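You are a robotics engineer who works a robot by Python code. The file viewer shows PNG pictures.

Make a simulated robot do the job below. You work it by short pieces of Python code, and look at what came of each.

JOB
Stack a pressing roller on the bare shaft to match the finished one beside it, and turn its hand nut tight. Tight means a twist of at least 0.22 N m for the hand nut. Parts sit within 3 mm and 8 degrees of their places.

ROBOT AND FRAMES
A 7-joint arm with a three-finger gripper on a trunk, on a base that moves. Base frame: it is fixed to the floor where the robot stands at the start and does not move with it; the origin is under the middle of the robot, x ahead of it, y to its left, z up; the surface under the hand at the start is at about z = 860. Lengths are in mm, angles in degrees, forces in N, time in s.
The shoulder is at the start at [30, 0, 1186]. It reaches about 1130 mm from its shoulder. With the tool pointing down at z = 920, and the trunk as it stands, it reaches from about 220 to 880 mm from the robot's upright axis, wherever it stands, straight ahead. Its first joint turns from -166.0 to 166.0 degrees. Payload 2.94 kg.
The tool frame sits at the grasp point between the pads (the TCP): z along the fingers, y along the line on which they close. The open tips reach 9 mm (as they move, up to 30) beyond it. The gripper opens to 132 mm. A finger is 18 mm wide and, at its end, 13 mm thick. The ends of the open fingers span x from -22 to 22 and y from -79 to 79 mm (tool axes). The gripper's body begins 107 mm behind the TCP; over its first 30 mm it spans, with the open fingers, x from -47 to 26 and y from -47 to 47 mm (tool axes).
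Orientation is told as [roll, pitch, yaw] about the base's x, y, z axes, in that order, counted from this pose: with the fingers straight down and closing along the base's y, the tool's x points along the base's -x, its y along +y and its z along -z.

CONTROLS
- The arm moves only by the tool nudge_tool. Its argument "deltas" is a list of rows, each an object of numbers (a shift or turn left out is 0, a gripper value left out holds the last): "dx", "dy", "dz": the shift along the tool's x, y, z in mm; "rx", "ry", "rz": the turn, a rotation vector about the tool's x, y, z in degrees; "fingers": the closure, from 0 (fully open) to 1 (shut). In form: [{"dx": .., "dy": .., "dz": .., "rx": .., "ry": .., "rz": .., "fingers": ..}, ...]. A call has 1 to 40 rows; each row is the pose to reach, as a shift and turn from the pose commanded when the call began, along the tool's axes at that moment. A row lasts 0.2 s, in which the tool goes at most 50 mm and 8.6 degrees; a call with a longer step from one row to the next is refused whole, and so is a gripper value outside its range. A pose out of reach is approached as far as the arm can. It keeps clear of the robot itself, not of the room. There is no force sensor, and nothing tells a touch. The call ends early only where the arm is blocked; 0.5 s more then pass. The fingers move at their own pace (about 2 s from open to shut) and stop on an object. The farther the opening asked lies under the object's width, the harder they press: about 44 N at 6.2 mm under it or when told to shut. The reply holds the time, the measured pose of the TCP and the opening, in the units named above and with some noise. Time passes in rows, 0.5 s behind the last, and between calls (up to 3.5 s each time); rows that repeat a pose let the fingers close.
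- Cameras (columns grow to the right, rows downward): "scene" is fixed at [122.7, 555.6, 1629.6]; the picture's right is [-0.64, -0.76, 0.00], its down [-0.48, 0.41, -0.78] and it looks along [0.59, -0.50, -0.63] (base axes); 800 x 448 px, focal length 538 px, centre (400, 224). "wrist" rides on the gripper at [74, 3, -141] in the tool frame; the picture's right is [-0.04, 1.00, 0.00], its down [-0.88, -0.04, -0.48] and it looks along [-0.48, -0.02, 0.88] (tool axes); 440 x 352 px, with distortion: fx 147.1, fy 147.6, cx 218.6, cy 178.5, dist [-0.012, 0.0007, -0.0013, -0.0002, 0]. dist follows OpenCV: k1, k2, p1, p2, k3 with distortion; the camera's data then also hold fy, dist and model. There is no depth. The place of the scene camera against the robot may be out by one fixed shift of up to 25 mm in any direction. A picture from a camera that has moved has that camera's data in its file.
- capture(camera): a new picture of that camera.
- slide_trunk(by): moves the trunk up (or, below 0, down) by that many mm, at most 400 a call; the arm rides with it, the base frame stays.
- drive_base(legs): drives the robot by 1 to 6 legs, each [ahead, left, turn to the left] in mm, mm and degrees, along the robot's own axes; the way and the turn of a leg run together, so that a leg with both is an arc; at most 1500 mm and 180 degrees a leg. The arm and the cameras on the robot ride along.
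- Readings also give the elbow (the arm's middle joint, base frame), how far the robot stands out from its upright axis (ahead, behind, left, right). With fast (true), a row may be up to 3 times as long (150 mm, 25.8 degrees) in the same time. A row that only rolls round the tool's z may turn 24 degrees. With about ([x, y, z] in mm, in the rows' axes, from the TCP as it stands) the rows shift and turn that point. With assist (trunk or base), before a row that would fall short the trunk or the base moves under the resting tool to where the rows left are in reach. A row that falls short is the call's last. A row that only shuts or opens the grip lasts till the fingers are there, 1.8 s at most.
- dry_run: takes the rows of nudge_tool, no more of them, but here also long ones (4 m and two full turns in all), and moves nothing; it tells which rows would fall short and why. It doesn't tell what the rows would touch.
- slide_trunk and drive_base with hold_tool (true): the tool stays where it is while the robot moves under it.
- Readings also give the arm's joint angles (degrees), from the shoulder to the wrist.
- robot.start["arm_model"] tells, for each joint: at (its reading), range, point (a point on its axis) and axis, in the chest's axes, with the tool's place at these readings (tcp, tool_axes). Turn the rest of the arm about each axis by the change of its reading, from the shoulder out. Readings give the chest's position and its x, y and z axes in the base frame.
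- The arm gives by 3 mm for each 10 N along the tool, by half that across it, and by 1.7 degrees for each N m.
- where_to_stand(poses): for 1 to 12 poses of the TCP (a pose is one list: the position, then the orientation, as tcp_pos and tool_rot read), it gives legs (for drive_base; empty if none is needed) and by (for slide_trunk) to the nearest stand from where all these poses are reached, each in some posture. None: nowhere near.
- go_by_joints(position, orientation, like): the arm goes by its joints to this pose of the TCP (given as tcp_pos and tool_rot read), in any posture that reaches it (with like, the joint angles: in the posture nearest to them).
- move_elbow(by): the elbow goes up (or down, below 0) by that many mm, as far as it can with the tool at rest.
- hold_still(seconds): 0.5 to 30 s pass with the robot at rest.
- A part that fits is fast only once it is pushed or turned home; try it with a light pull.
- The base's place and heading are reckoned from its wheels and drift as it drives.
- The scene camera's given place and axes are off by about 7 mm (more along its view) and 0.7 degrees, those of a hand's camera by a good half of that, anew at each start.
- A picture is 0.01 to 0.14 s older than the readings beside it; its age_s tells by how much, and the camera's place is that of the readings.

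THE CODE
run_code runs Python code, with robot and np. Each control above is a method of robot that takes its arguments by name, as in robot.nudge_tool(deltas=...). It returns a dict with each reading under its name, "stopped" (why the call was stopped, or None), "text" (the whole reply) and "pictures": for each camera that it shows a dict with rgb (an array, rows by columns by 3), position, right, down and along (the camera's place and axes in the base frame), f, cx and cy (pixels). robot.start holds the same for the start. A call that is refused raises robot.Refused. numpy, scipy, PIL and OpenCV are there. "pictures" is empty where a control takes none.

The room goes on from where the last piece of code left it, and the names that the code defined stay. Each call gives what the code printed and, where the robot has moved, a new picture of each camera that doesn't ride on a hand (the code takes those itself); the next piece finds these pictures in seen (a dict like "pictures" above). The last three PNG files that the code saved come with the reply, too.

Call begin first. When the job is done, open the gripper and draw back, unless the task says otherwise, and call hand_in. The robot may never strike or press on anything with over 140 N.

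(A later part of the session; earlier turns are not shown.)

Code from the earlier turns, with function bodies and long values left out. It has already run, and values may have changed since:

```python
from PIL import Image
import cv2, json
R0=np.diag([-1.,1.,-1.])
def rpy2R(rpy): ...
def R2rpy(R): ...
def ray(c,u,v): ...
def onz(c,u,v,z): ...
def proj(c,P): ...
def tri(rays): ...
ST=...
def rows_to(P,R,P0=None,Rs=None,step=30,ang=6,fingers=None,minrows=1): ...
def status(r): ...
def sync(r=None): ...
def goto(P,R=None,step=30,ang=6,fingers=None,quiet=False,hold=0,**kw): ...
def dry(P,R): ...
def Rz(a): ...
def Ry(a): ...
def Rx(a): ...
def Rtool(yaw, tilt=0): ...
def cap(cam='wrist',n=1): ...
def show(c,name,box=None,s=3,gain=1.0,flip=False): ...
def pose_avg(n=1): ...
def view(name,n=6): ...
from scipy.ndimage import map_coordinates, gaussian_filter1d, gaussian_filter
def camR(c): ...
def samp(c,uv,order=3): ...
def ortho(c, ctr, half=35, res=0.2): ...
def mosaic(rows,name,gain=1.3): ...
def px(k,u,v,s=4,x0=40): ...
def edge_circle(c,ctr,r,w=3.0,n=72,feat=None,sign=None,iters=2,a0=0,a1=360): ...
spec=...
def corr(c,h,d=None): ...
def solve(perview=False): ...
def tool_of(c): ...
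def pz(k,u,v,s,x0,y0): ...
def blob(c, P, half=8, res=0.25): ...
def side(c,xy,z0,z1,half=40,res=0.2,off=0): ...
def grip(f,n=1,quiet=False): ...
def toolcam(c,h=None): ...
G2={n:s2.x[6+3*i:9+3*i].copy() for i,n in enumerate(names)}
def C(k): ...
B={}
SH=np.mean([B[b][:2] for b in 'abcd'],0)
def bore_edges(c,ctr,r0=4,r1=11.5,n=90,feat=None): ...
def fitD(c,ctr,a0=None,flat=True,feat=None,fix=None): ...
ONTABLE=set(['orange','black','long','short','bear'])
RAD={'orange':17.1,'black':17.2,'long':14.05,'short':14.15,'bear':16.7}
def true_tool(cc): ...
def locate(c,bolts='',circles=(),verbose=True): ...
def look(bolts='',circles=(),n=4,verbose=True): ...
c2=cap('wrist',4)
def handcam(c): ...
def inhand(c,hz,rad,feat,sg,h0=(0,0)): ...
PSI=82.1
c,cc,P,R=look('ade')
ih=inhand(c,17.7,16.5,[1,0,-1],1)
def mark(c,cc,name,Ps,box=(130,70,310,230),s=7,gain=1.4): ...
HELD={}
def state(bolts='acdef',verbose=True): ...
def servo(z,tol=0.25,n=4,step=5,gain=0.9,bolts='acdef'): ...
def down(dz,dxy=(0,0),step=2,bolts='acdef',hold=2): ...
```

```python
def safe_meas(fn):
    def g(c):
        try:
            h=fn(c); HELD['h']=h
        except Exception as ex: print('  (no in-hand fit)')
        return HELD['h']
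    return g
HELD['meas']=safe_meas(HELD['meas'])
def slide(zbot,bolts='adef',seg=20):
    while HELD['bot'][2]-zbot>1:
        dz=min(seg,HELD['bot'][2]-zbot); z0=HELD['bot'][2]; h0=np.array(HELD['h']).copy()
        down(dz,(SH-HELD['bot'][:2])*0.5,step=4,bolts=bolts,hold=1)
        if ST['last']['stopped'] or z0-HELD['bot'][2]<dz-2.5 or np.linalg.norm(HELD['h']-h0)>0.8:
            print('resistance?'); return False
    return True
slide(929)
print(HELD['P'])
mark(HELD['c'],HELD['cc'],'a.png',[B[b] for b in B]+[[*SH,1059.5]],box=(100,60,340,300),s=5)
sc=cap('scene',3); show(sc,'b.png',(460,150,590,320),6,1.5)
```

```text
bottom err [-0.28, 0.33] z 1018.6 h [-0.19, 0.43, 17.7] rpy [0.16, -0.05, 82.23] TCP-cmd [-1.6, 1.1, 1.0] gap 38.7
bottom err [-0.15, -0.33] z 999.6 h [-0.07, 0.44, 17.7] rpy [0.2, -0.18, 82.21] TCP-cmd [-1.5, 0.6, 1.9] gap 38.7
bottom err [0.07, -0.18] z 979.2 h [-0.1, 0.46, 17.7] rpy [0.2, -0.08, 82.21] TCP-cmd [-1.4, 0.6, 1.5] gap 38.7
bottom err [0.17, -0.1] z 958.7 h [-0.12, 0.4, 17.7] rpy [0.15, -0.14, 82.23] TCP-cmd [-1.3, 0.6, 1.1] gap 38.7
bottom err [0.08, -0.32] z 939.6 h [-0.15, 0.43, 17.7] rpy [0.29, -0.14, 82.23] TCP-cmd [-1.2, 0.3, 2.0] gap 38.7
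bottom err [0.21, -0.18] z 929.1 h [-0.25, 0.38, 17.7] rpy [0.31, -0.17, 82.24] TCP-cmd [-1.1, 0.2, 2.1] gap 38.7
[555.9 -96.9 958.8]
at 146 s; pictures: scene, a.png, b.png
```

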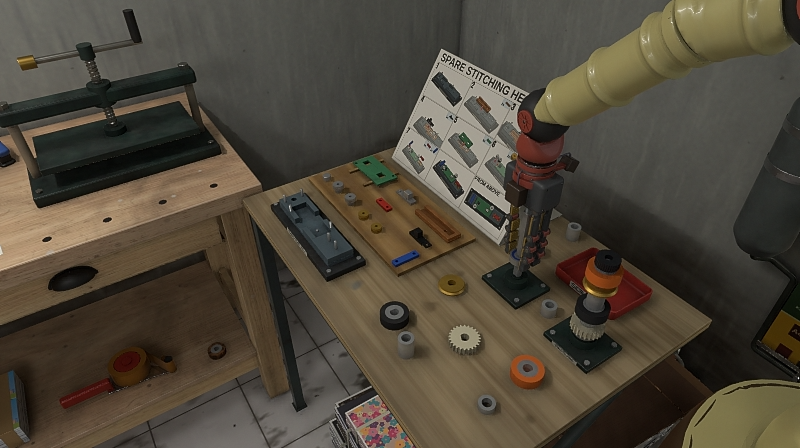

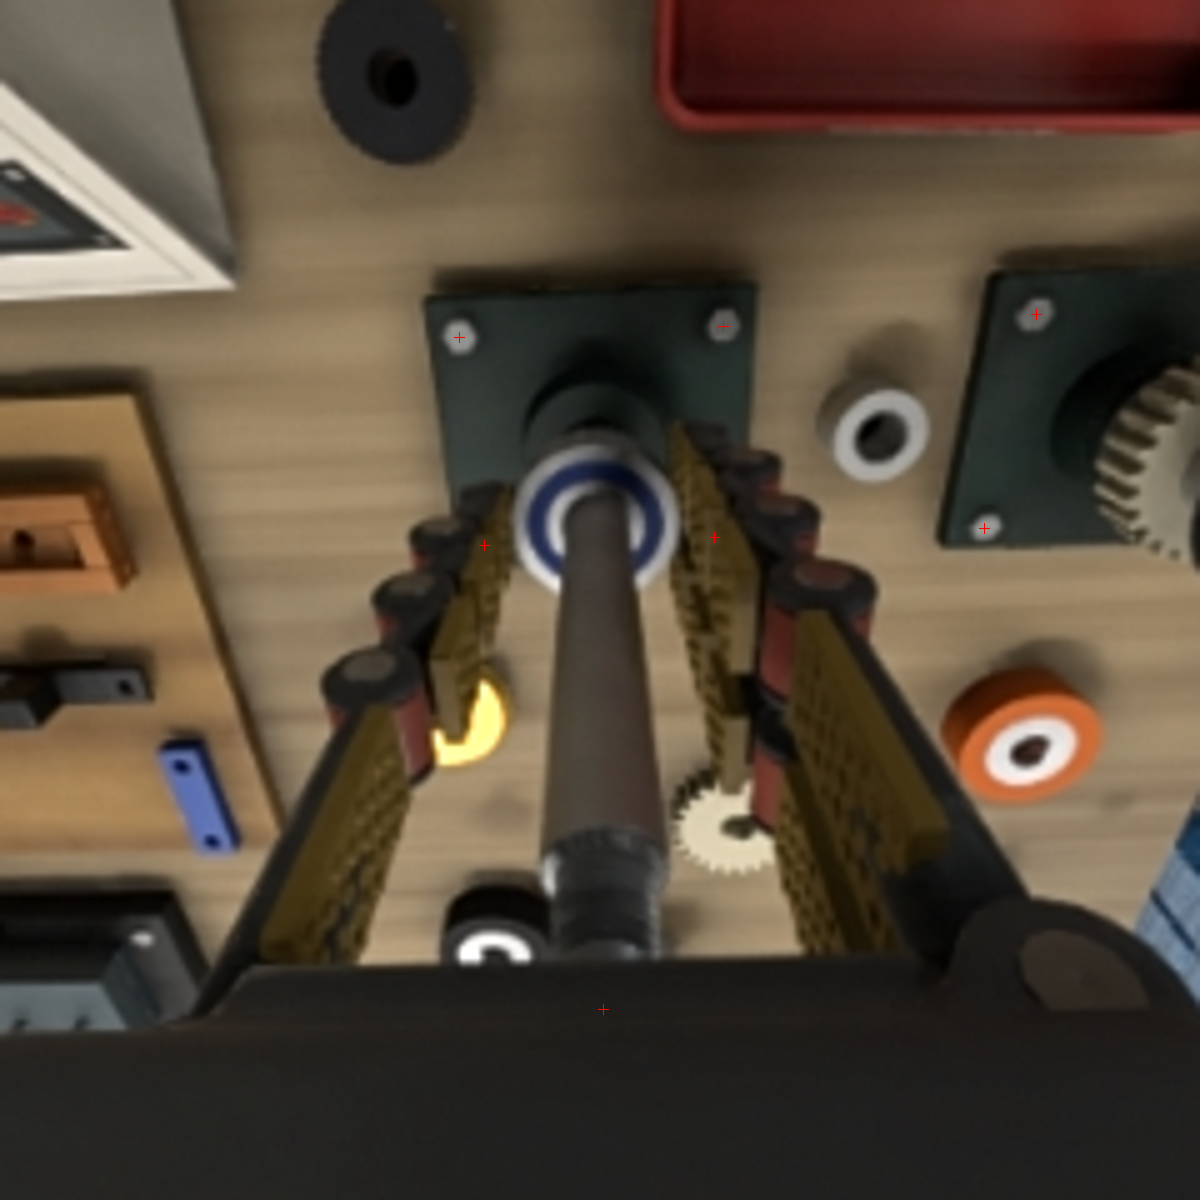

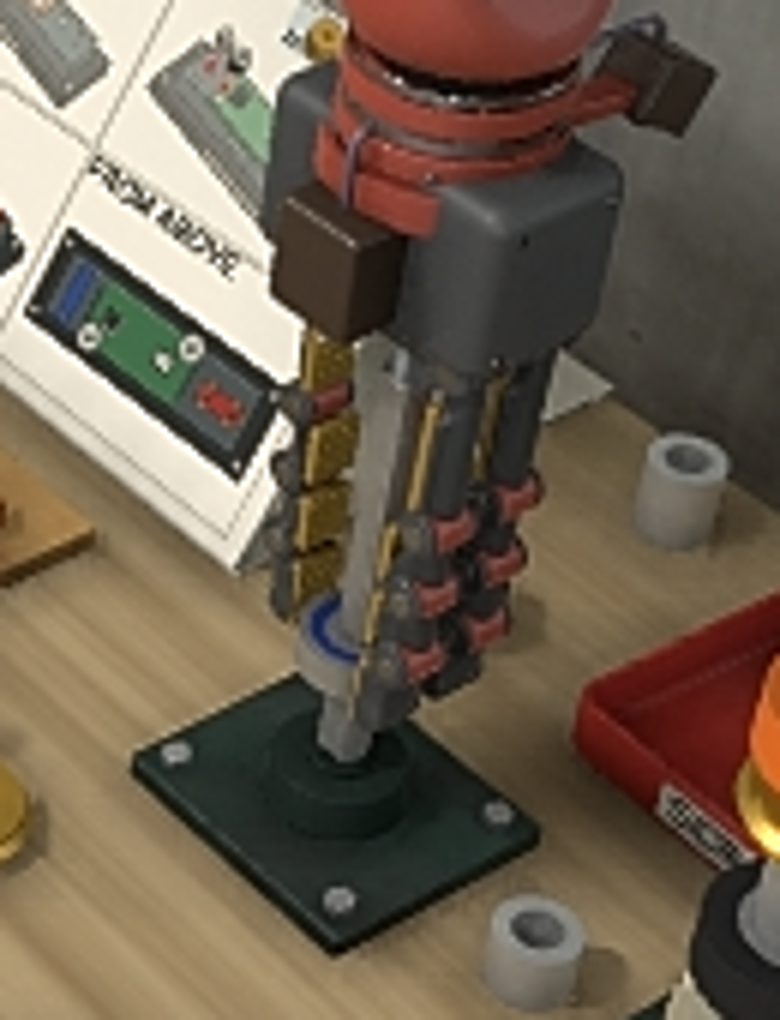

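```python
grip(0.55,3)
c,cc,P,R=look('adef')
def top_on_shaft(cc,zs,rad,feat,sg,a0=150,a1=390):
    # height at which the fitted circle is centred on the shaft axis
    for z in zs:
        e=edge_circle(cc,[*SH,z],rad,2.5,60,feat,sg,2,a0,a1)
        if e: print(z,(e['ctr'][:2]-SH).round(2).tolist(),round(e['r'],2),round(e['inl'],2))
top_on_shaft(cc,[900,902,904,906],16.5,[1,0,-1],1)
mark(c,cc,'a.png',[B[b] for b in B],box=(140,80,300,220),s=7)
goto([*ST['P'][:2],1130],step=25)
sc=cap('scene',3); show(sc,'b.png',(460,180,660,380),5,1.5)
```

```text
t 147.1 tcp [556.9, -97.6, 958.1] rot [-0.2, 0.1, 82.3] gap 59.9 J [10.5, -0.8, 56.1, 78.8, -0.1, 45.6, -92.7] stop None
loc ['a', 'd', 'e', 'f'] res 4.1 d [0.19, -0.42, 0.4] TCP [556.34, -97.42, 958.51] rpy [-0.07, 0.18, 82.21] -cmd [-0.67, -0.31, 1.8]
900 [0.1, 1.19] 16.52 1.0
902 [-0.02, 0.5] 16.36 1.0
904 [-0.14, -0.2] 16.2 1.0
906 [-0.25, -0.9] 16.03 1.0
t 149.1 tcp [557.1, -94.9, 1129.9] rot [0.0, -0.2, 82.2] gap 59.9 J [10.5, -7.6, 45.1, 77.7, 0.1, 64.7, -92.8] stop None
at 149 s; pictures: scene, a.png, b.png
```

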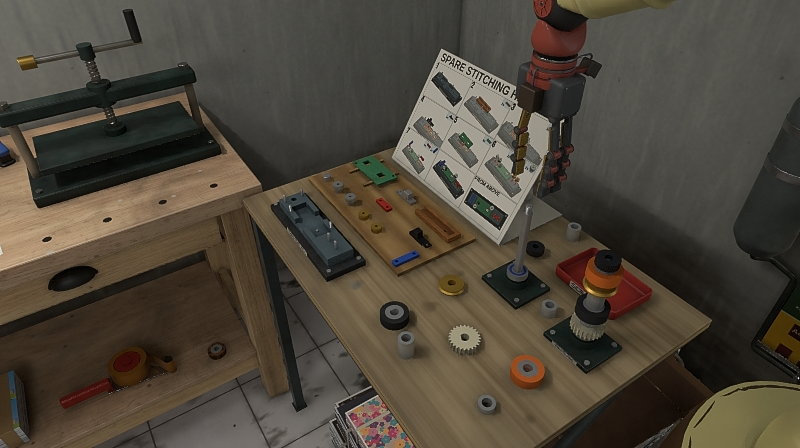

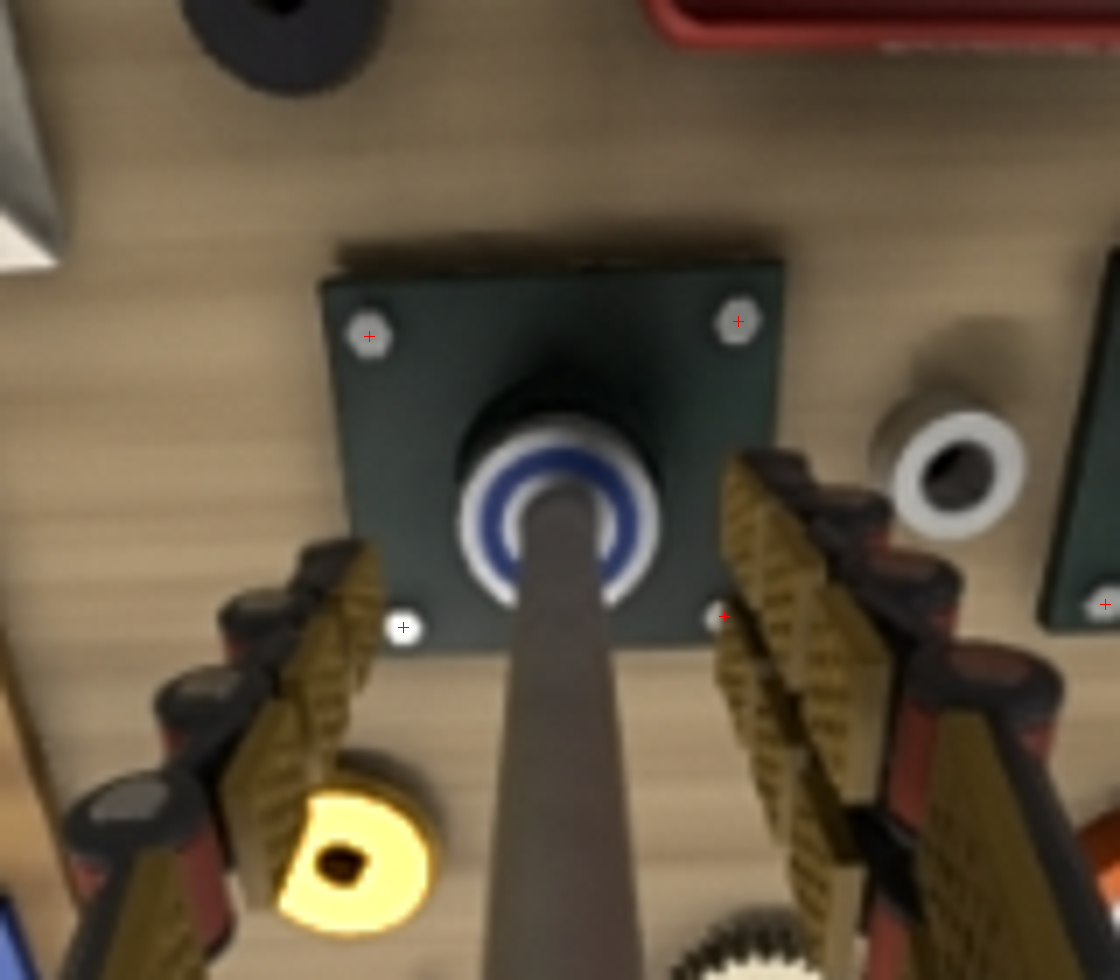

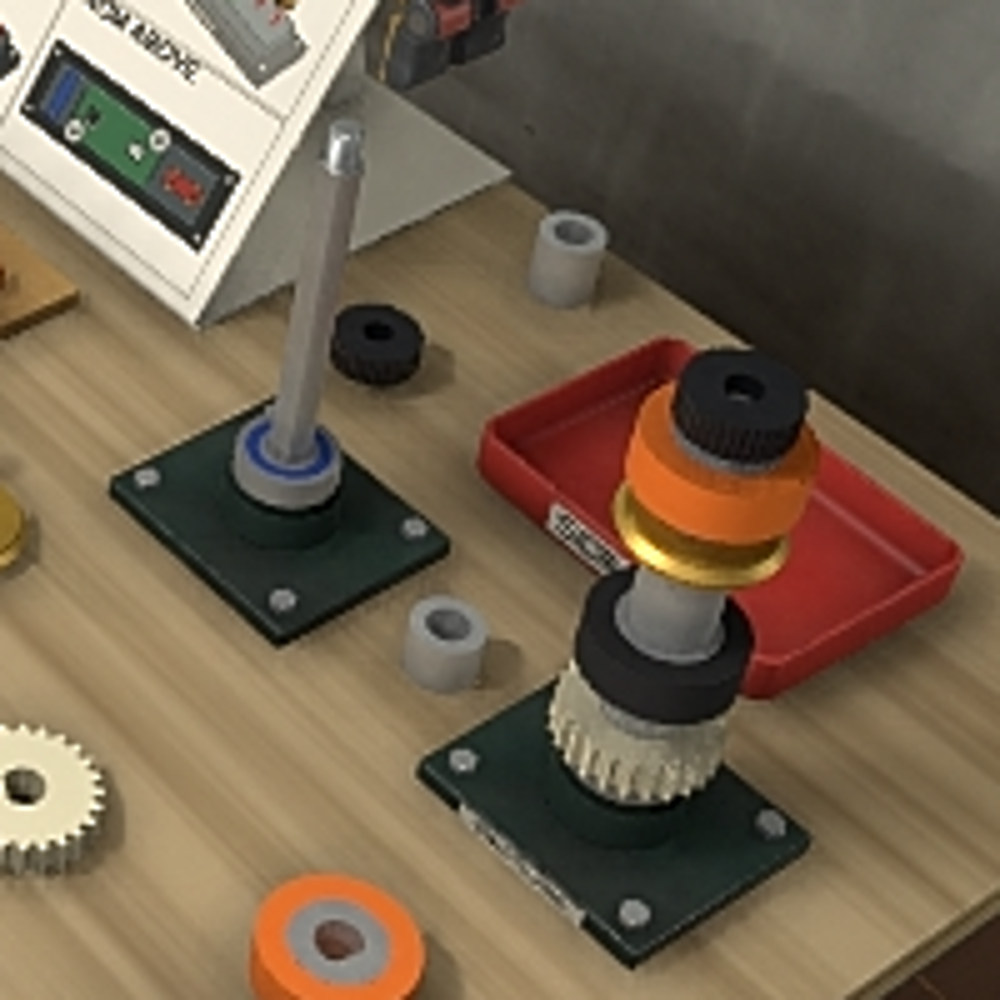

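```python
ONTABLE.discard('bear')
def teeth(c,ctr,N=24):
    a=np.radians(np.arange(0,360,0.5)); out=[]
    for r in np.arange(24,31,0.5):
        P=np.stack([ctr[0]+r*np.cos(a),ctr[1]+r*np.sin(a),np.full(len(a),ctr[2])],1)
        f=samp(c,proj(c,P)).mean(1); z=(f*np.exp(1j*N*a)).mean(); out.append((abs(z),np.degrees(np.angle(z))/N,r))
    return max(out)
for k in ['t3','t7','t11','t13','u2','u3','u4','t6']:
    o=fitD(C(k),G2['gear'],53.7)
    print(k,o[0].round(2).tolist(),[ (N,np.round(teeth(C(k),[*o[0][:2],878],N),2).tolist()) for N in (22,24,26)])
goto([524,80.5,1130],Rtool(53.7),fingers=0.42)
goto([524,80.5,925],hold=3)
c,cc,P,R=look('',['orange','long','black','short'])
o=fitD(cc,G2['gear'],53.7); print(o,teeth(cc,[*o[0][:2],878]))
show(c,'a.png',(100,60,340,260),5,1.3)
```

```text
t3 [524.08, 80.58, 7.88, 6.04, 51.45] [(22, [1.38, -5.9, 25.5]), (24, [21.02, -1.27, 26.0]), (26, [2.04, 5.4, 26.5])]
t7 [524.24, 80.54, 7.98, 5.9, 53.65] [(22, [0.91, 6.83, 27.5]), (24, [22.08, -1.33, 26.0]), (26, [1.26, 0.78, 26.5])]
t11 [523.57, 80.72, 7.74, 5.94, 54.16] [(22, [1.03, -4.57, 26.0]), (24, [20.12, -1.37, 26.0]), (26, [1.38, 4.48, 26.5])]
t13 [523.51, 80.54, 7.91, 6.03, 53.1] [(22, [0.91, -6.46, 28.0]), (24, [19.35, -1.33, 26.0]), (26, [1.09, -4.15, 28.5])]
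u2 [523.97, 81.63, 8.06, 6.08, 54.96] [(22, [0.79, 6.43, 25.5]), (24, [16.45, -1.35, 26.0]), (26, [2.67, 4.43, 28.5])]
u3 [524.37, 81.78, 8.04, 6.08, 52.7] [(22, [0.84, 7.73, 25.5]), (24, [17.29, -1.27, 26.0]), (26, [2.25, 3.42, 28.5])]
u4 [523.98, 80.55, 7.7, 5.89, 55.28] [(22, [0.54, -3.65, 26.5]), (24, [12.77, -1.22, 26.5]), (26, [0.7, 4.0, 26.0])]
t6 [524.18, 80.24, 7.87, 6.18, 54.15] [(22, [1.17, -6.69, 27.0]), (24, [21.17, -1.23, 26.0]), (26, [0.86, -4.33, 28.0])]
t 151.1 tcp [523.0, 81.2, 1133.8] rot [-0.1, -0.2, 54.0] gap 77.0 J [-9.0, -12.9, 45.5, 83.9, 0.3, 63.1, -45.0] stop None
t 154.1 tcp [524.1, 82.4, 927.3] rot [0.0, -0.2, 53.9] gap 77.0 J [-9.3, -2.8, 56.3, 85.7, 0.2, 40.5, -44.6] stop None
loc ['orange', 'long', 'black', 'short'] res 1.1 d [-0.02, -0.57, -0.33] TCP [523.94, 82.56, 927.29] rpy [-0.09, -0.06, 53.87] -cmd [-0.06, 2.06, 2.29]
(array([523.6,  79.9,   8. ,   5.7,  53.7]), np.float64(0.108611746402301)) (np.float64(21.780893021823033), np.float64(-1.249973364459302), np.float64(26.0))
at 154 s; pictures: scene, a.png
```

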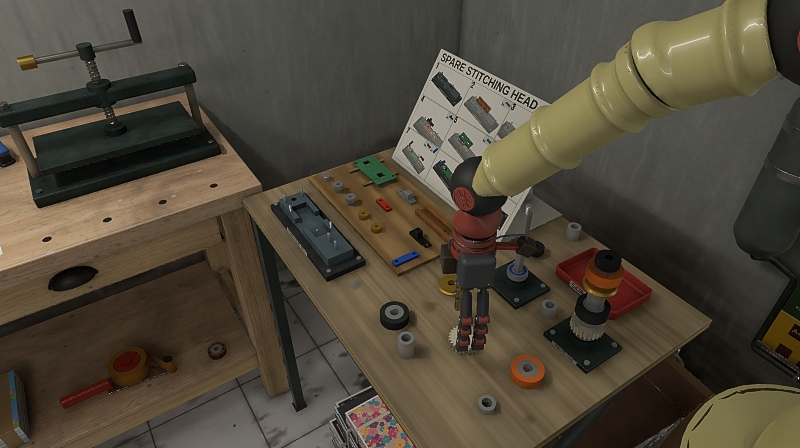

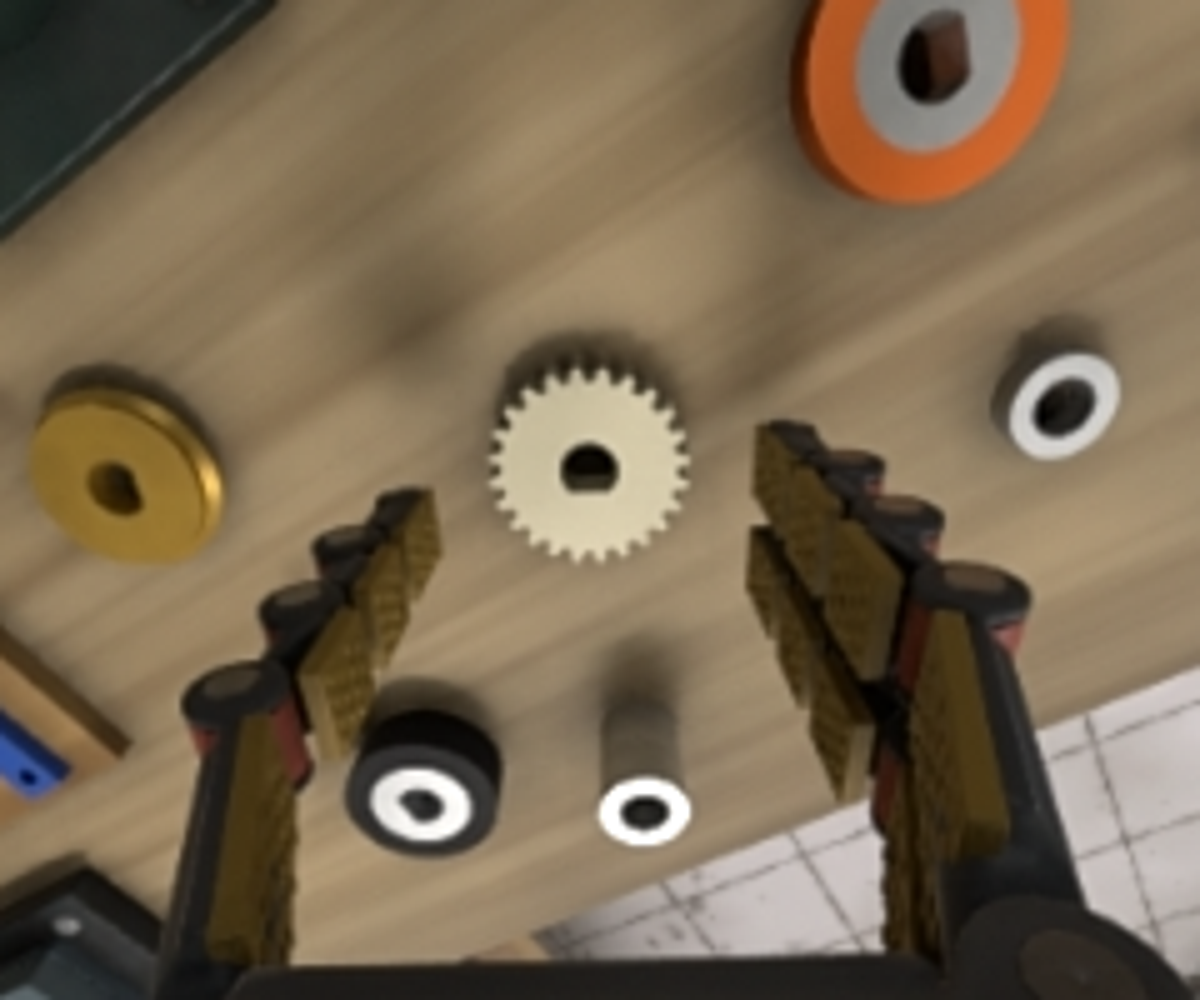

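```python
def tri_bore(n,kl,extra=(),a0=None,flat=True):
    rs=[]
    for cc_ in [C(k) for k in kl]+list(extra):
        o=fitD(cc_,G2[n],a0,flat)
        if o is None: continue
        Q=np.r_[o[0][:2],G2[n][2]]; d=Q-cc_['position']; rs.append((cc_['position'],d/np.linalg.norm(d)))
    return tri(rs)
o=tri_bore('gear',['t3','t6','t7','t11','t13','t10','u2','u3','u4'],[cc],53.7); print(o[0],np.round(o[1],2)); G2['gear']=o[0]
o=tri_bore('brass',['t4','t5','t6','t8','s2','s3','s4','s5','s6'],[cc],144); print(o[0],np.round(o[1],2)); G2['brass']=o[0]
def approach(target,zt,circles,bolts='',tol=0.6,n=3):
    c,cc,P,R=look(bolts,circles,verbose=False)
    for i in range(n):
        d=np.r_[target[:2]-P[:2],zt-P[2]]
        if i>0: d*=0.7
        goto(ST['P']+d,step=10,hold=2,quiet=True)
        c,cc,P,R=look(bolts,circles)
        if np.linalg.norm(P[:2]-target[:2])<tol and abs(P[2]-zt)<0.8: break
    return c,cc,P,R
c,cc,P,R=approach(G2['gear'],892,['orange','long','black','short'])
grip(0.56,2); grip(0.65,3)
c,cc,P,R=look('',['orange','long','black','short'])
hz=P[2]-G2['gear'][2]; print(hz)
o=fitD(handcam(c),[0,0,-hz],0); print(o,teeth(handcam(c),[*o[0][:2],-hz]))
goto(ST['P']+[0,0,40],step=15,hold=1)
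c2=cap('wrist',4)
o=fitD(handcam(c2),[0,0,-hz],0); print(o,teeth(handcam(c2),[*o[0][:2],-hz]))
show(c2,'a.png',(140,100,300,220),7,1.3)
```

```text
[523.9  80.3 876.1] [0.1 0.1 0.1 0.3 0.1 0.1 0.1 0.1 0.1 0.2]
[633.8   1.  874.3] [0.2 0.4 0.2 0.2 0.3 0.4 0.2 0.  0.2 0.2]
loc ['orange', 'long', 'black', 'short'] res 2.0 d [-0.76, -2.75, 0.06] TCP [522.55, 79.38, 891.75] rpy [-0.15, -0.18, 53.83] -cmd [-1.39, 1.14, 2.03]
loc ['orange', 'long', 'black', 'short'] res 1.5 d [1.26, -0.65, -0.68] TCP [524.41, 79.67, 892.2] rpy [-0.13, -0.1, 53.85] -cmd [-0.47, 0.78, 2.31]
loc ['orange', 'long', 'black', 'short'] res 1.3 d [1.29, -0.64, -0.7] TCP [524.45, 79.68, 892.19] rpy [-0.14, -0.11, 53.84] -cmd [-0.07, 0.34, 2.44]
t 157.8 tcp [523.7, 80.4, 893.2] rot [0.0, -0.1, 53.9] gap 57.6 J [-9.2, 0.1, 57.9, 84.7, 0.1, 36.9, -44.8] stop None
t 159.6 tcp [524.1, 80.1, 893.0] rot [-0.1, 0.1, 53.9] gap 54.4 J [-9.2, 0.3, 57.9, 84.6, 0.0, 37.1, -44.7] stop None
loc ['orange', 'long', 'black', 'short'] res 1.6 d [0.06, 0.63, -0.48] TCP [524.4, 80.07, 892.3] rpy [-0.04, 0.05, 53.84] -cmd [-0.11, 0.73, 2.55]
16.21214269713289
(array([ 0.7,  0.4,  8. ,  6.2, -1.5]), np.float64(0.07869726313860197)) (np.float64(19.006443763134303), np.float64(4.713141928019254), np.float64(26.5))
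t 160.8 tcp [524.7, 79.6, 932.4] rot [-0.1, 0.1, 53.9] gap 54.4 J [-9.1, -2.6, 55.5, 85.9, 0.0, 41.1, -44.7] stop None
(array([ 0.4,  0.4,  8.2,  6.4, -1.2]), np.float64(0.08115922882605245)) (np.float64(18.63165225450216), np.float64(4.75599608656464), np.float64(26.5))
at 161 s; pictures: scene, a.png
```

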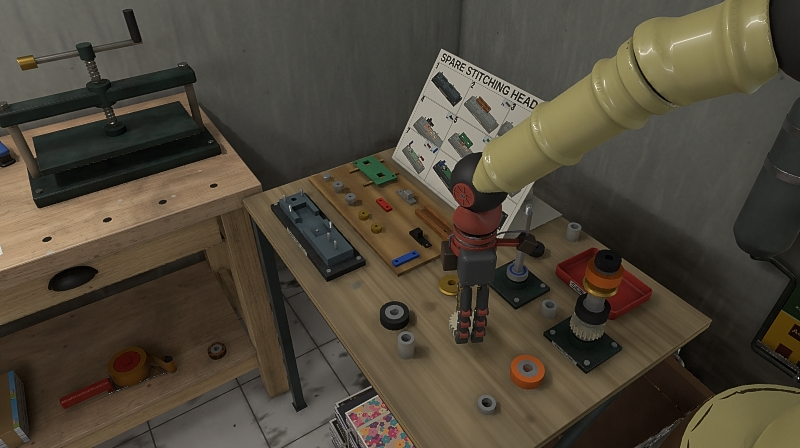

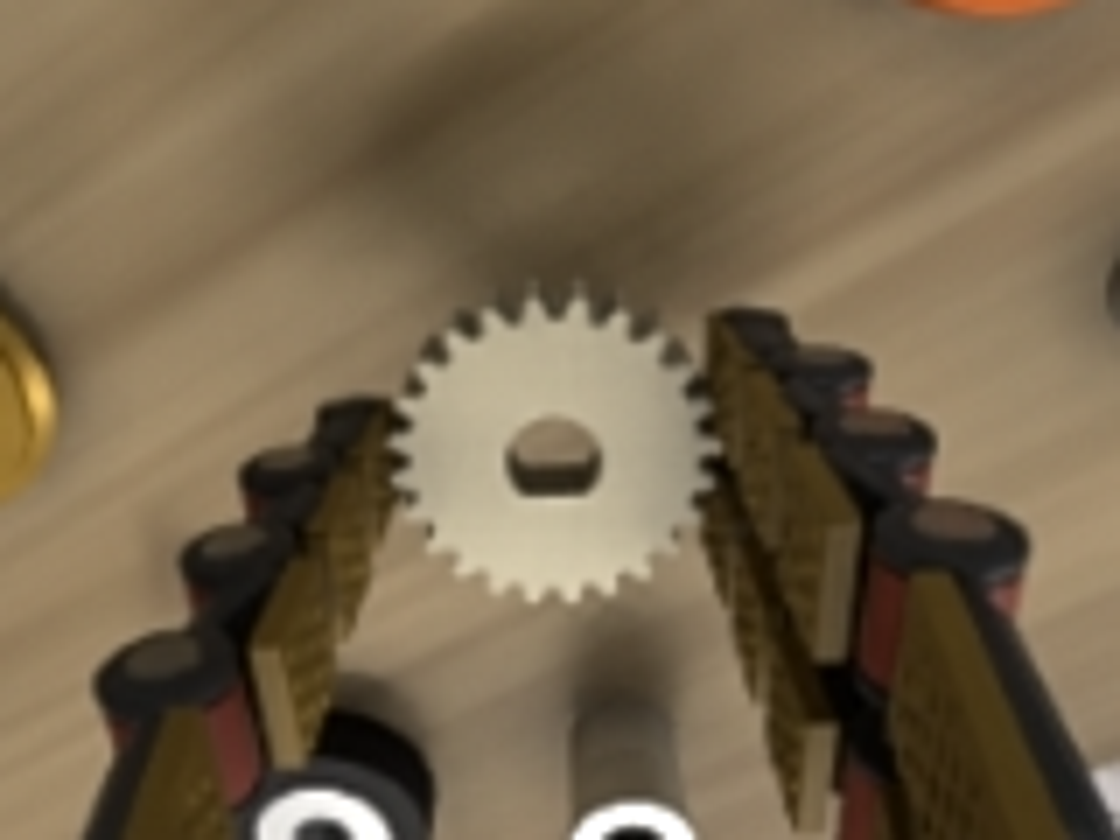

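```python
def gear_meas(c,hz=16.2):
    hc=handcam(c); a=np.radians(np.arange(0,360,1.0))
    def cost(q):
        tot=0
        for r in (24.5,25.5,26.5,27.5):
            P=np.stack([q[0]+r*np.cos(a),q[1]+r*np.sin(a),np.full(len(a),-hz)],1)
            f=samp(hc,proj(hc,P),1).mean(1); tot+=(f*np.exp(1j*24*a)).mean()
        return -abs(tot)
    from scipy.optimize import minimize
    s=minimize(cost,[0.5,0.4],method='Nelder-Mead',options=dict(xatol=0.02,fatol=0.01,initial_simplex=[[0.5,0.4],[1,0.4],[0.5,0.9]]))
    HELD['ang']=teeth(hc,[*s.x,-hz])[1]-5
    return np.array([-s.x[0],s.x[1],hz])
print(gear_meas(c),gear_meas(c2),HELD['ang'])
HELD.update(t=14,h=gear_meas(c2),meas=safe_meas(gear_meas))
goto([524,80,1130])
goto([556.4,-96.8,1130],Rtool(82.2))
goto([556.4,-96.8,1096],step=15,hold=3)
state('adef')
servo(1063,tol=0.6,gain=0.7,bolts='adef')
servo(1048,tol=0.4,gain=0.6,bolts='adef'); print(HELD['ang'])
mark(HELD['c'],HELD['cc'],'a.png',[B[b] for b in B]+[[*SH,1059.5]])
```

```text
[-0.6  0.4 16.2] [-0.6  0.4 16.2] -0.24713604441580994
t 163.2 tcp [522.9, 79.8, 1134.4] rot [-0.1, 0.1, 53.9] gap 54.4 J [-9.1, -11.3, 42.1, 85.4, 0.0, 63.6, -44.8] stop None
t 165.6 tcp [556.1, -96.9, 1131.4] rot [0.0, -0.5, 82.0] gap 54.4 J [10.7, -5.6, 40.2, 81.0, 0.5, 64.1, -92.9] stop None
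t 167.6 tcp [557.1, -96.9, 1097.9] rot [-0.1, -0.5, 82.0] gap 54.4 J [10.7, -4.8, 42.1, 82.2, 0.5, 60.2, -92.9] stop None
bottom err [0.85, 1.38] z 1067.1 h [-0.63, 0.54, 16.2] rpy [-0.05, -0.35, 82.0] TCP-cmd [0.0, 0.9, 1.3] gap 54.4
bottom err [0.02, 0.43] z 1063.7 h [-0.63, 0.56, 16.2] rpy [0.0, -0.42, 81.98] TCP-cmd [-0.2, 0.9, 2.1] gap 54.4
bottom err [-0.25, -0.16] z 1047.7 h [-0.65, 0.69, 16.2] rpy [-0.06, -0.36, 82.0] TCP-cmd [-0.3, 0.6, 1.8] gap 54.4
0.059065670146448035
at 170 s; pictures: scene, a.png
```

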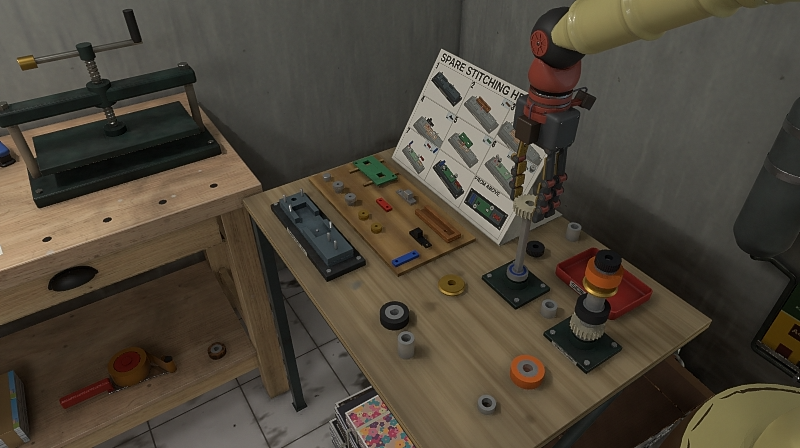

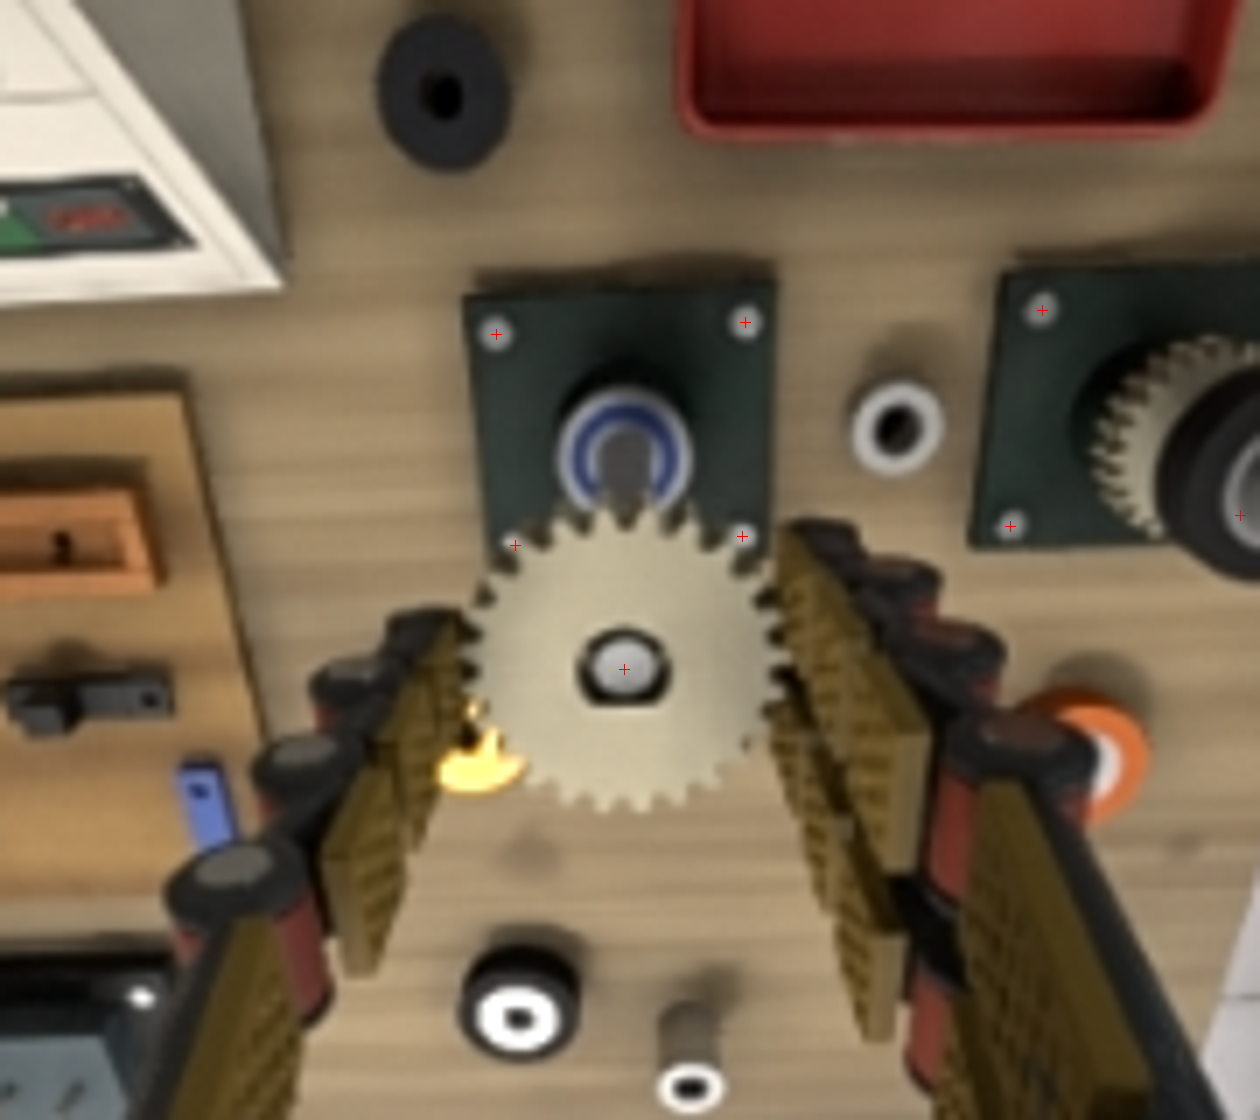

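```python
down(3,(0.1,0.1),bolts='adef')
down(3,bolts='adef')
down(3,bolts='adef');print(HELD['ang'])
```

```text
bottom err [-0.34, -0.62] z 1044.2 h [-0.61, 0.68, 16.2] rpy [-0.16, -0.5, 81.97] TCP-cmd [-0.6, -0.0, 1.3] gap 54.4
bottom err [-0.29, -0.25] z 1041.8 h [-0.63, 0.69, 16.2] rpy [-0.06, -0.37, 81.95] TCP-cmd [-0.4, 0.4, 1.9] gap 54.4
bottom err [-0.92, -0.07] z 1039.7 h [-0.65, 0.68, 16.2] rpy [-0.14, -0.39, 81.95] TCP-cmd [-1.1, 0.6, 2.7] gap 54.4
0.04945185249770301
at 172 s; pictures: scene
```

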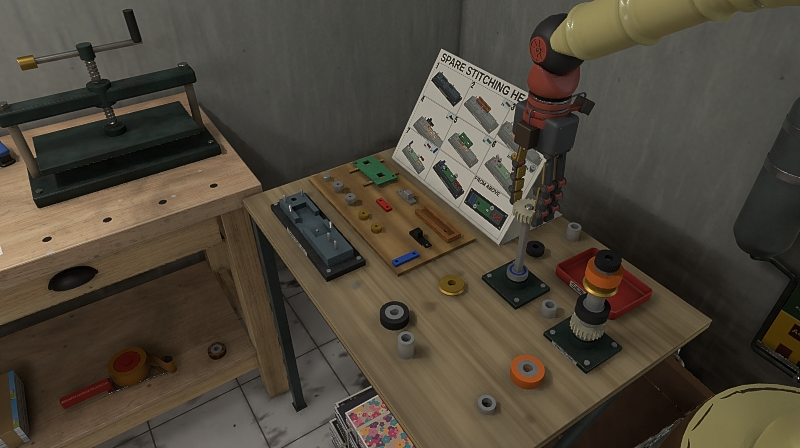

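```python
down(4,(0.4,0.1),bolts='adef')
if HELD['bot'][2]<1037:
    print(slide(927)); print(HELD['P'],HELD['ang'])
mark(HELD['c'],HELD['cc'],'a.png',[B[b] for b in B]+[[*SH,1059.5]],box=(100,60,340,300),s=4)
```

```text
bottom err [0.11, 0.27] z 1034.9 h [-0.65, 0.64, 16.2] rpy [-0.07, -0.33, 81.99] TCP-cmd [-0.5, 0.8, 2.0] gap 54.4
bottom err [-0.36, -0.12] z 1015.3 h [-0.66, 0.59, 16.2] rpy [-0.06, -0.39, 81.95] TCP-cmd [-1.0, 0.5, 2.4] gap 54.4
bottom err [-0.09, 0.15] z 994.0 h [-0.63, 0.56, 16.2] rpy [-0.03, -0.28, 82.01] TCP-cmd [-0.9, 0.8, 1.0] gap 54.4
bottom err [0.48, -0.03] z 975.0 h [-0.6, 0.35, 16.2] rpy [0.06, -0.4, 81.97] TCP-cmd [-0.5, 0.7, 2.0] gap 54.4
bottom err [0.06, -0.39] z 954.7 h [-0.58, 0.37, 16.2] rpy [-0.09, -0.44, 81.98] TCP-cmd [-0.8, 0.4, 1.8] gap 54.4
bottom err [-0.24, -0.23] z 934.9 h [-0.59, 0.46, 16.2] rpy [-0.01, -0.39, 81.96] TCP-cmd [-0.9, 0.3, 1.9] gap 54.4
bottom err [0.24, 0.19] z 925.9 h [-0.6, 0.41, 16.2] rpy [-0.05, -0.44, 81.91] TCP-cmd [-0.6, 0.6, 0.8] gap 54.4
True
[555.7 -97.1 956.1] -0.37606114612875174
at 182 s; pictures: scene, a.png
```

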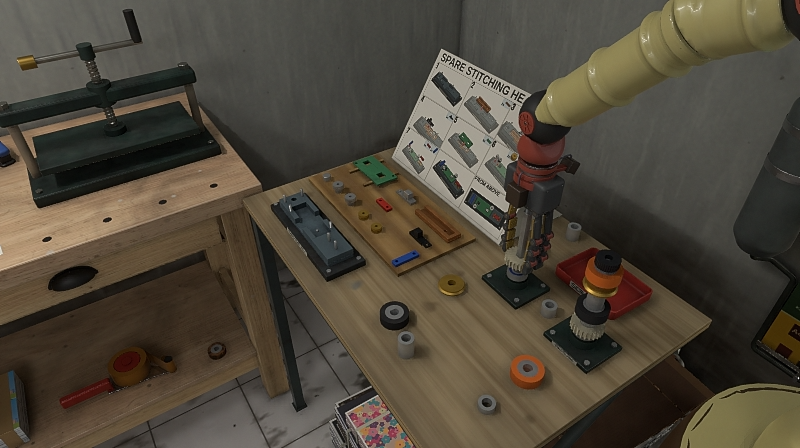

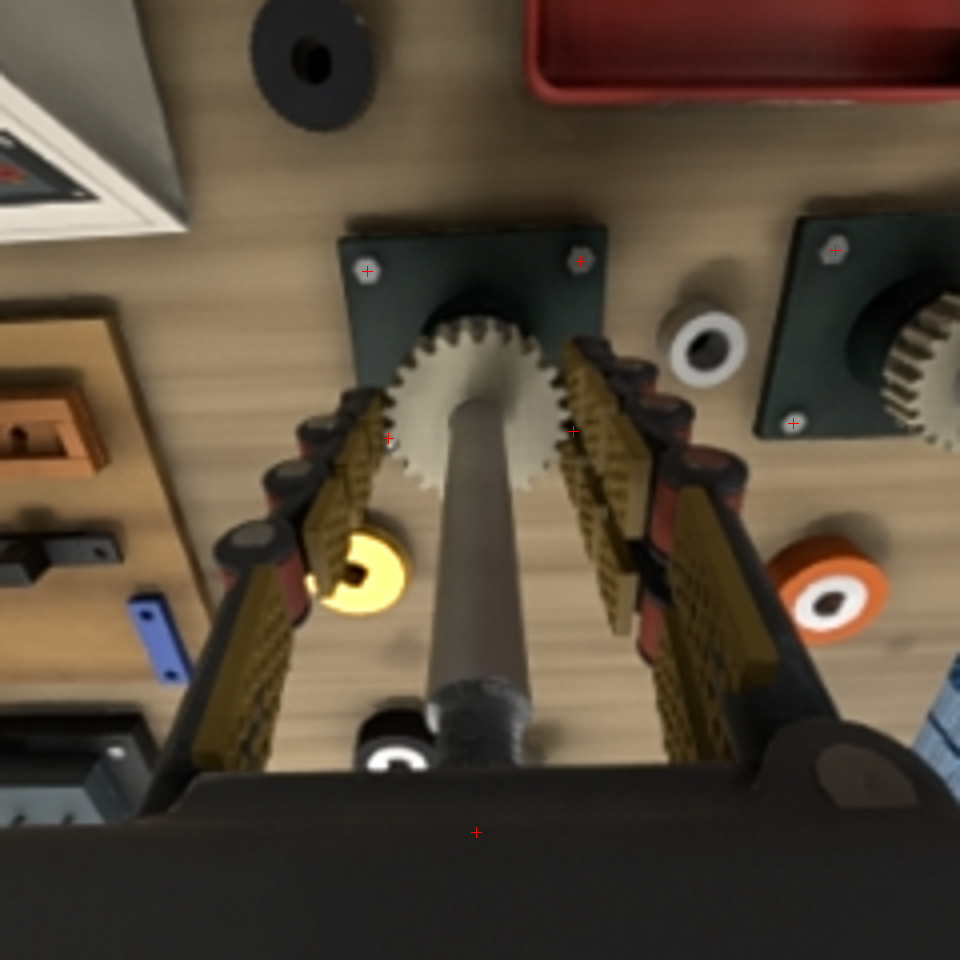

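```python
grip(0.45,3)
c,cc,P,R=look('adef')
for z in (915,917,919):
    o=edge_circle(cc,[*SH,z],25,2.5,60,None,-1,2,150,390)
    print(z,teeth(cc,[*SH,z]))
show(c,'a.png',(140,80,300,220),5,1.3)
goto([*ST['P'][:2],1130],step=25)
spec['mid']=(14,[-1,0,1.2],-1,6); RAD['mid']=14.1
rs=[]
for cc_ in [C(k) for k in ['s1','s2','s3','s4','s5','s6','t2','t10']]+[cc]:
    e=edge_circle(cc_,[468.2,-86.3,884],14,2.5,72,[-1,0,1.2],-1,3)
    o=fitD(cc_,[468.2,-86.3,884],None,False)
    if o:
        print(o[0].round(2)[:3],round(o[1],2))
        if o[1]<0.2:
            d=np.r_[o[0][:2],884]-cc_['position']; rs.append((cc_['position'],d/np.linalg.norm(d)))
print(tri(rs))
tc=toolcam(c)
for nm,(u,v),x in [('knuckle f.6',(528,185),22),('knuckle f.7',(500,175),22),('base joint',(685,400),24)]:
    o,d=ray(tc,110+(u+.5)/3-.5,120+(v+.5)/3-.5); print(nm,o+d*(x-o[0])/d[0])
PAT=(B['e']+B['g'])[:2]/2; print(PAT)
```

```text
t 183.1 tcp [555.2, -97.9, 956.7] rot [0.0, -0.5, 82.0] gap 72.5 J [10.8, 1.9, 49.5, 83.6, 0.6, 44.7, -93.2] stop None
loc ['a', 'd', 'e', 'f'] res 3.5 d [-0.61, -0.56, 1.27] TCP [555.26, -96.79, 956.57] rpy [-0.06, -0.35, 81.97] -cmd [-1.05, 0.87, 1.31]
915 (np.float64(11.190298808901648), np.float64(-2.747762198225814), np.float64(27.0))
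917 (np.float64(15.100691540721124), np.float64(-2.8821090945503394), np.float64(26.5))
919 (np.float64(13.714016608343124), np.float64(-3.0150574585247756), np.float64(26.5))
t 185.0 tcp [553.0, -96.0, 1131.0] rot [0.0, -0.5, 82.0] gap 72.5 J [10.8, -5.0, 38.8, 82.4, 0.5, 63.7, -93.0] stop None
[468.4 -85.7   7.8] 0.22
[468.4 -85.6   8. ] 0.14
[468.5 -85.9   8. ] 0.46
[468.4 -85.8   8. ] 0.12
[468.5 -85.8   8.1] 0.09
[468.6 -85.7   8. ] 0.1
[469.  -86.    8.1] 0.15
[469.  -86.    8.1] 0.13
[468.5 -85.6   8. ] 0.2
(array([468.8, -85.7, 884.5]), [0.20682423688008125, 0.23932633953801635, 0.12909218024973185, 0.09853290328355493, 0.12992610977553484, 0.27028092106133206])
knuckle f.6 [ 22.   44.3 -63.4]
knuckle f.7 [ 22.   39.9 -58.6]
base joint [  24.    41.2 -114.3]
[386.8 -73.5]
at 185 s; pictures: scene, a.png
```

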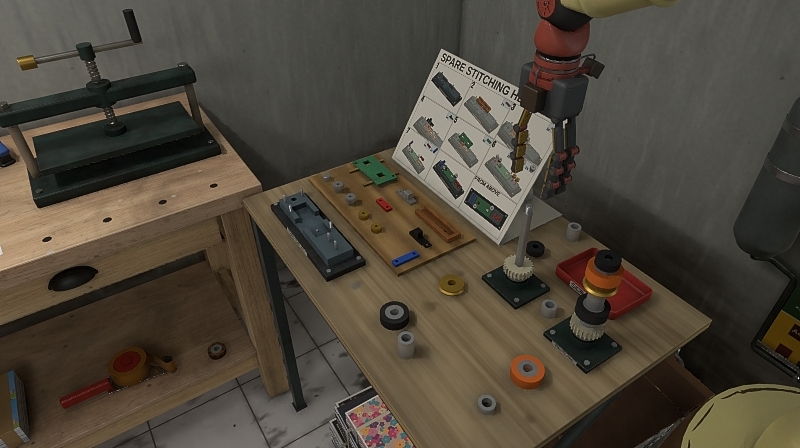

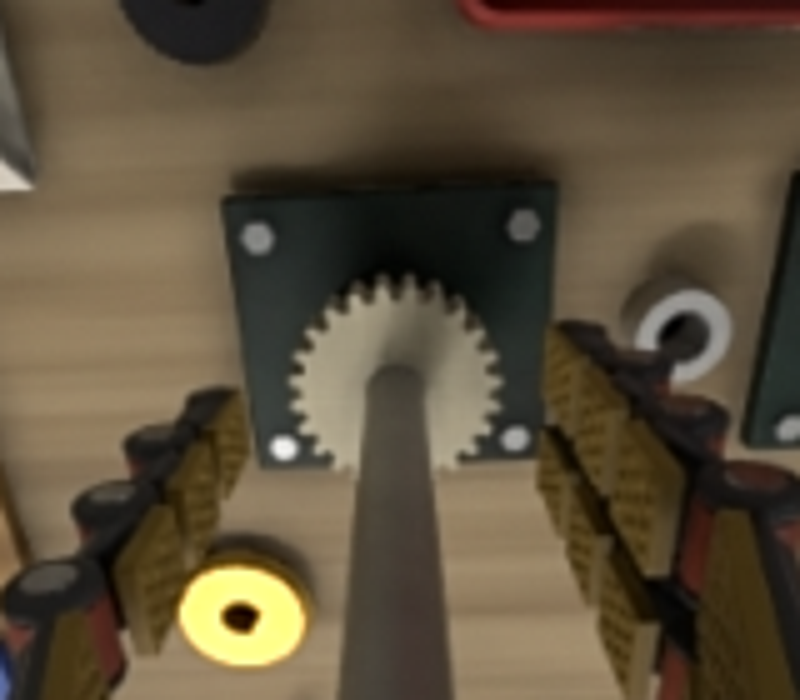

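```python
G2['mid']=np.array([468.7,-85.75,884.2])
ey=np.array([np.cos(np.radians(172.1)),np.sin(np.radians(172.1))])
t=np.arange(-50,50,0.2)
for k in ['s2','s3']:
    Pp=np.c_[G2['mid'][:2]+np.outer(t,ey),np.full(len(t),872)]
    f=samp(C(k),proj(C(k),Pp)).mean(1); g=gaussian_filter1d(f,3,order=1)
    print(k,'shaft plate edge',t[t<-25][g[t<-25].argmax()],'pattern plate edge',t[t>25][g[t>25].argmin()])
TG=G2['mid'][:2]-2.3*ey
goto([TG[0]+8,TG[1]-1,1130],fingers=0.697)
goto([TG[0]+8,TG[1]-1,1010],step=20,hold=2)
c,cc,P,R=look('abdef')
show(c,'a.png',(100,60,440,300),4,1.3)
sc=cap('scene',3); show(sc,'b.png',(480,100,660,380),4,1.5)
```

```text
s2 shaft plate edge -36.999999999999815 pattern plate edge 30.600000000001145
s3 shaft plate edge -37.599999999999824 pattern plate edge 29.60000000000113
t 186.0 tcp [478.3, -87.0, 1133.2] rot [-0.2, -0.3, 82.0] gap 40.3 J [11.3, -16.2, 40.8, 93.7, 0.5, 61.5, -93.5] stop None
t 187.9 tcp [476.9, -87.2, 1012.3] rot [0.0, -0.3, 82.1] gap 40.3 J [11.3, -11.5, 48.2, 96.5, 0.5, 46.8, -93.6] stop None
loc ['a', 'd', 'e'] res 2.3 d [-0.13, 0.16, 1.13] TCP [477.11, -86.42, 1012.69] rpy [-0.02, -0.32, 82.0] -cmd [-1.87, 0.65, 2.69]
at 188 s; pictures: scene, a.png, b.png
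```

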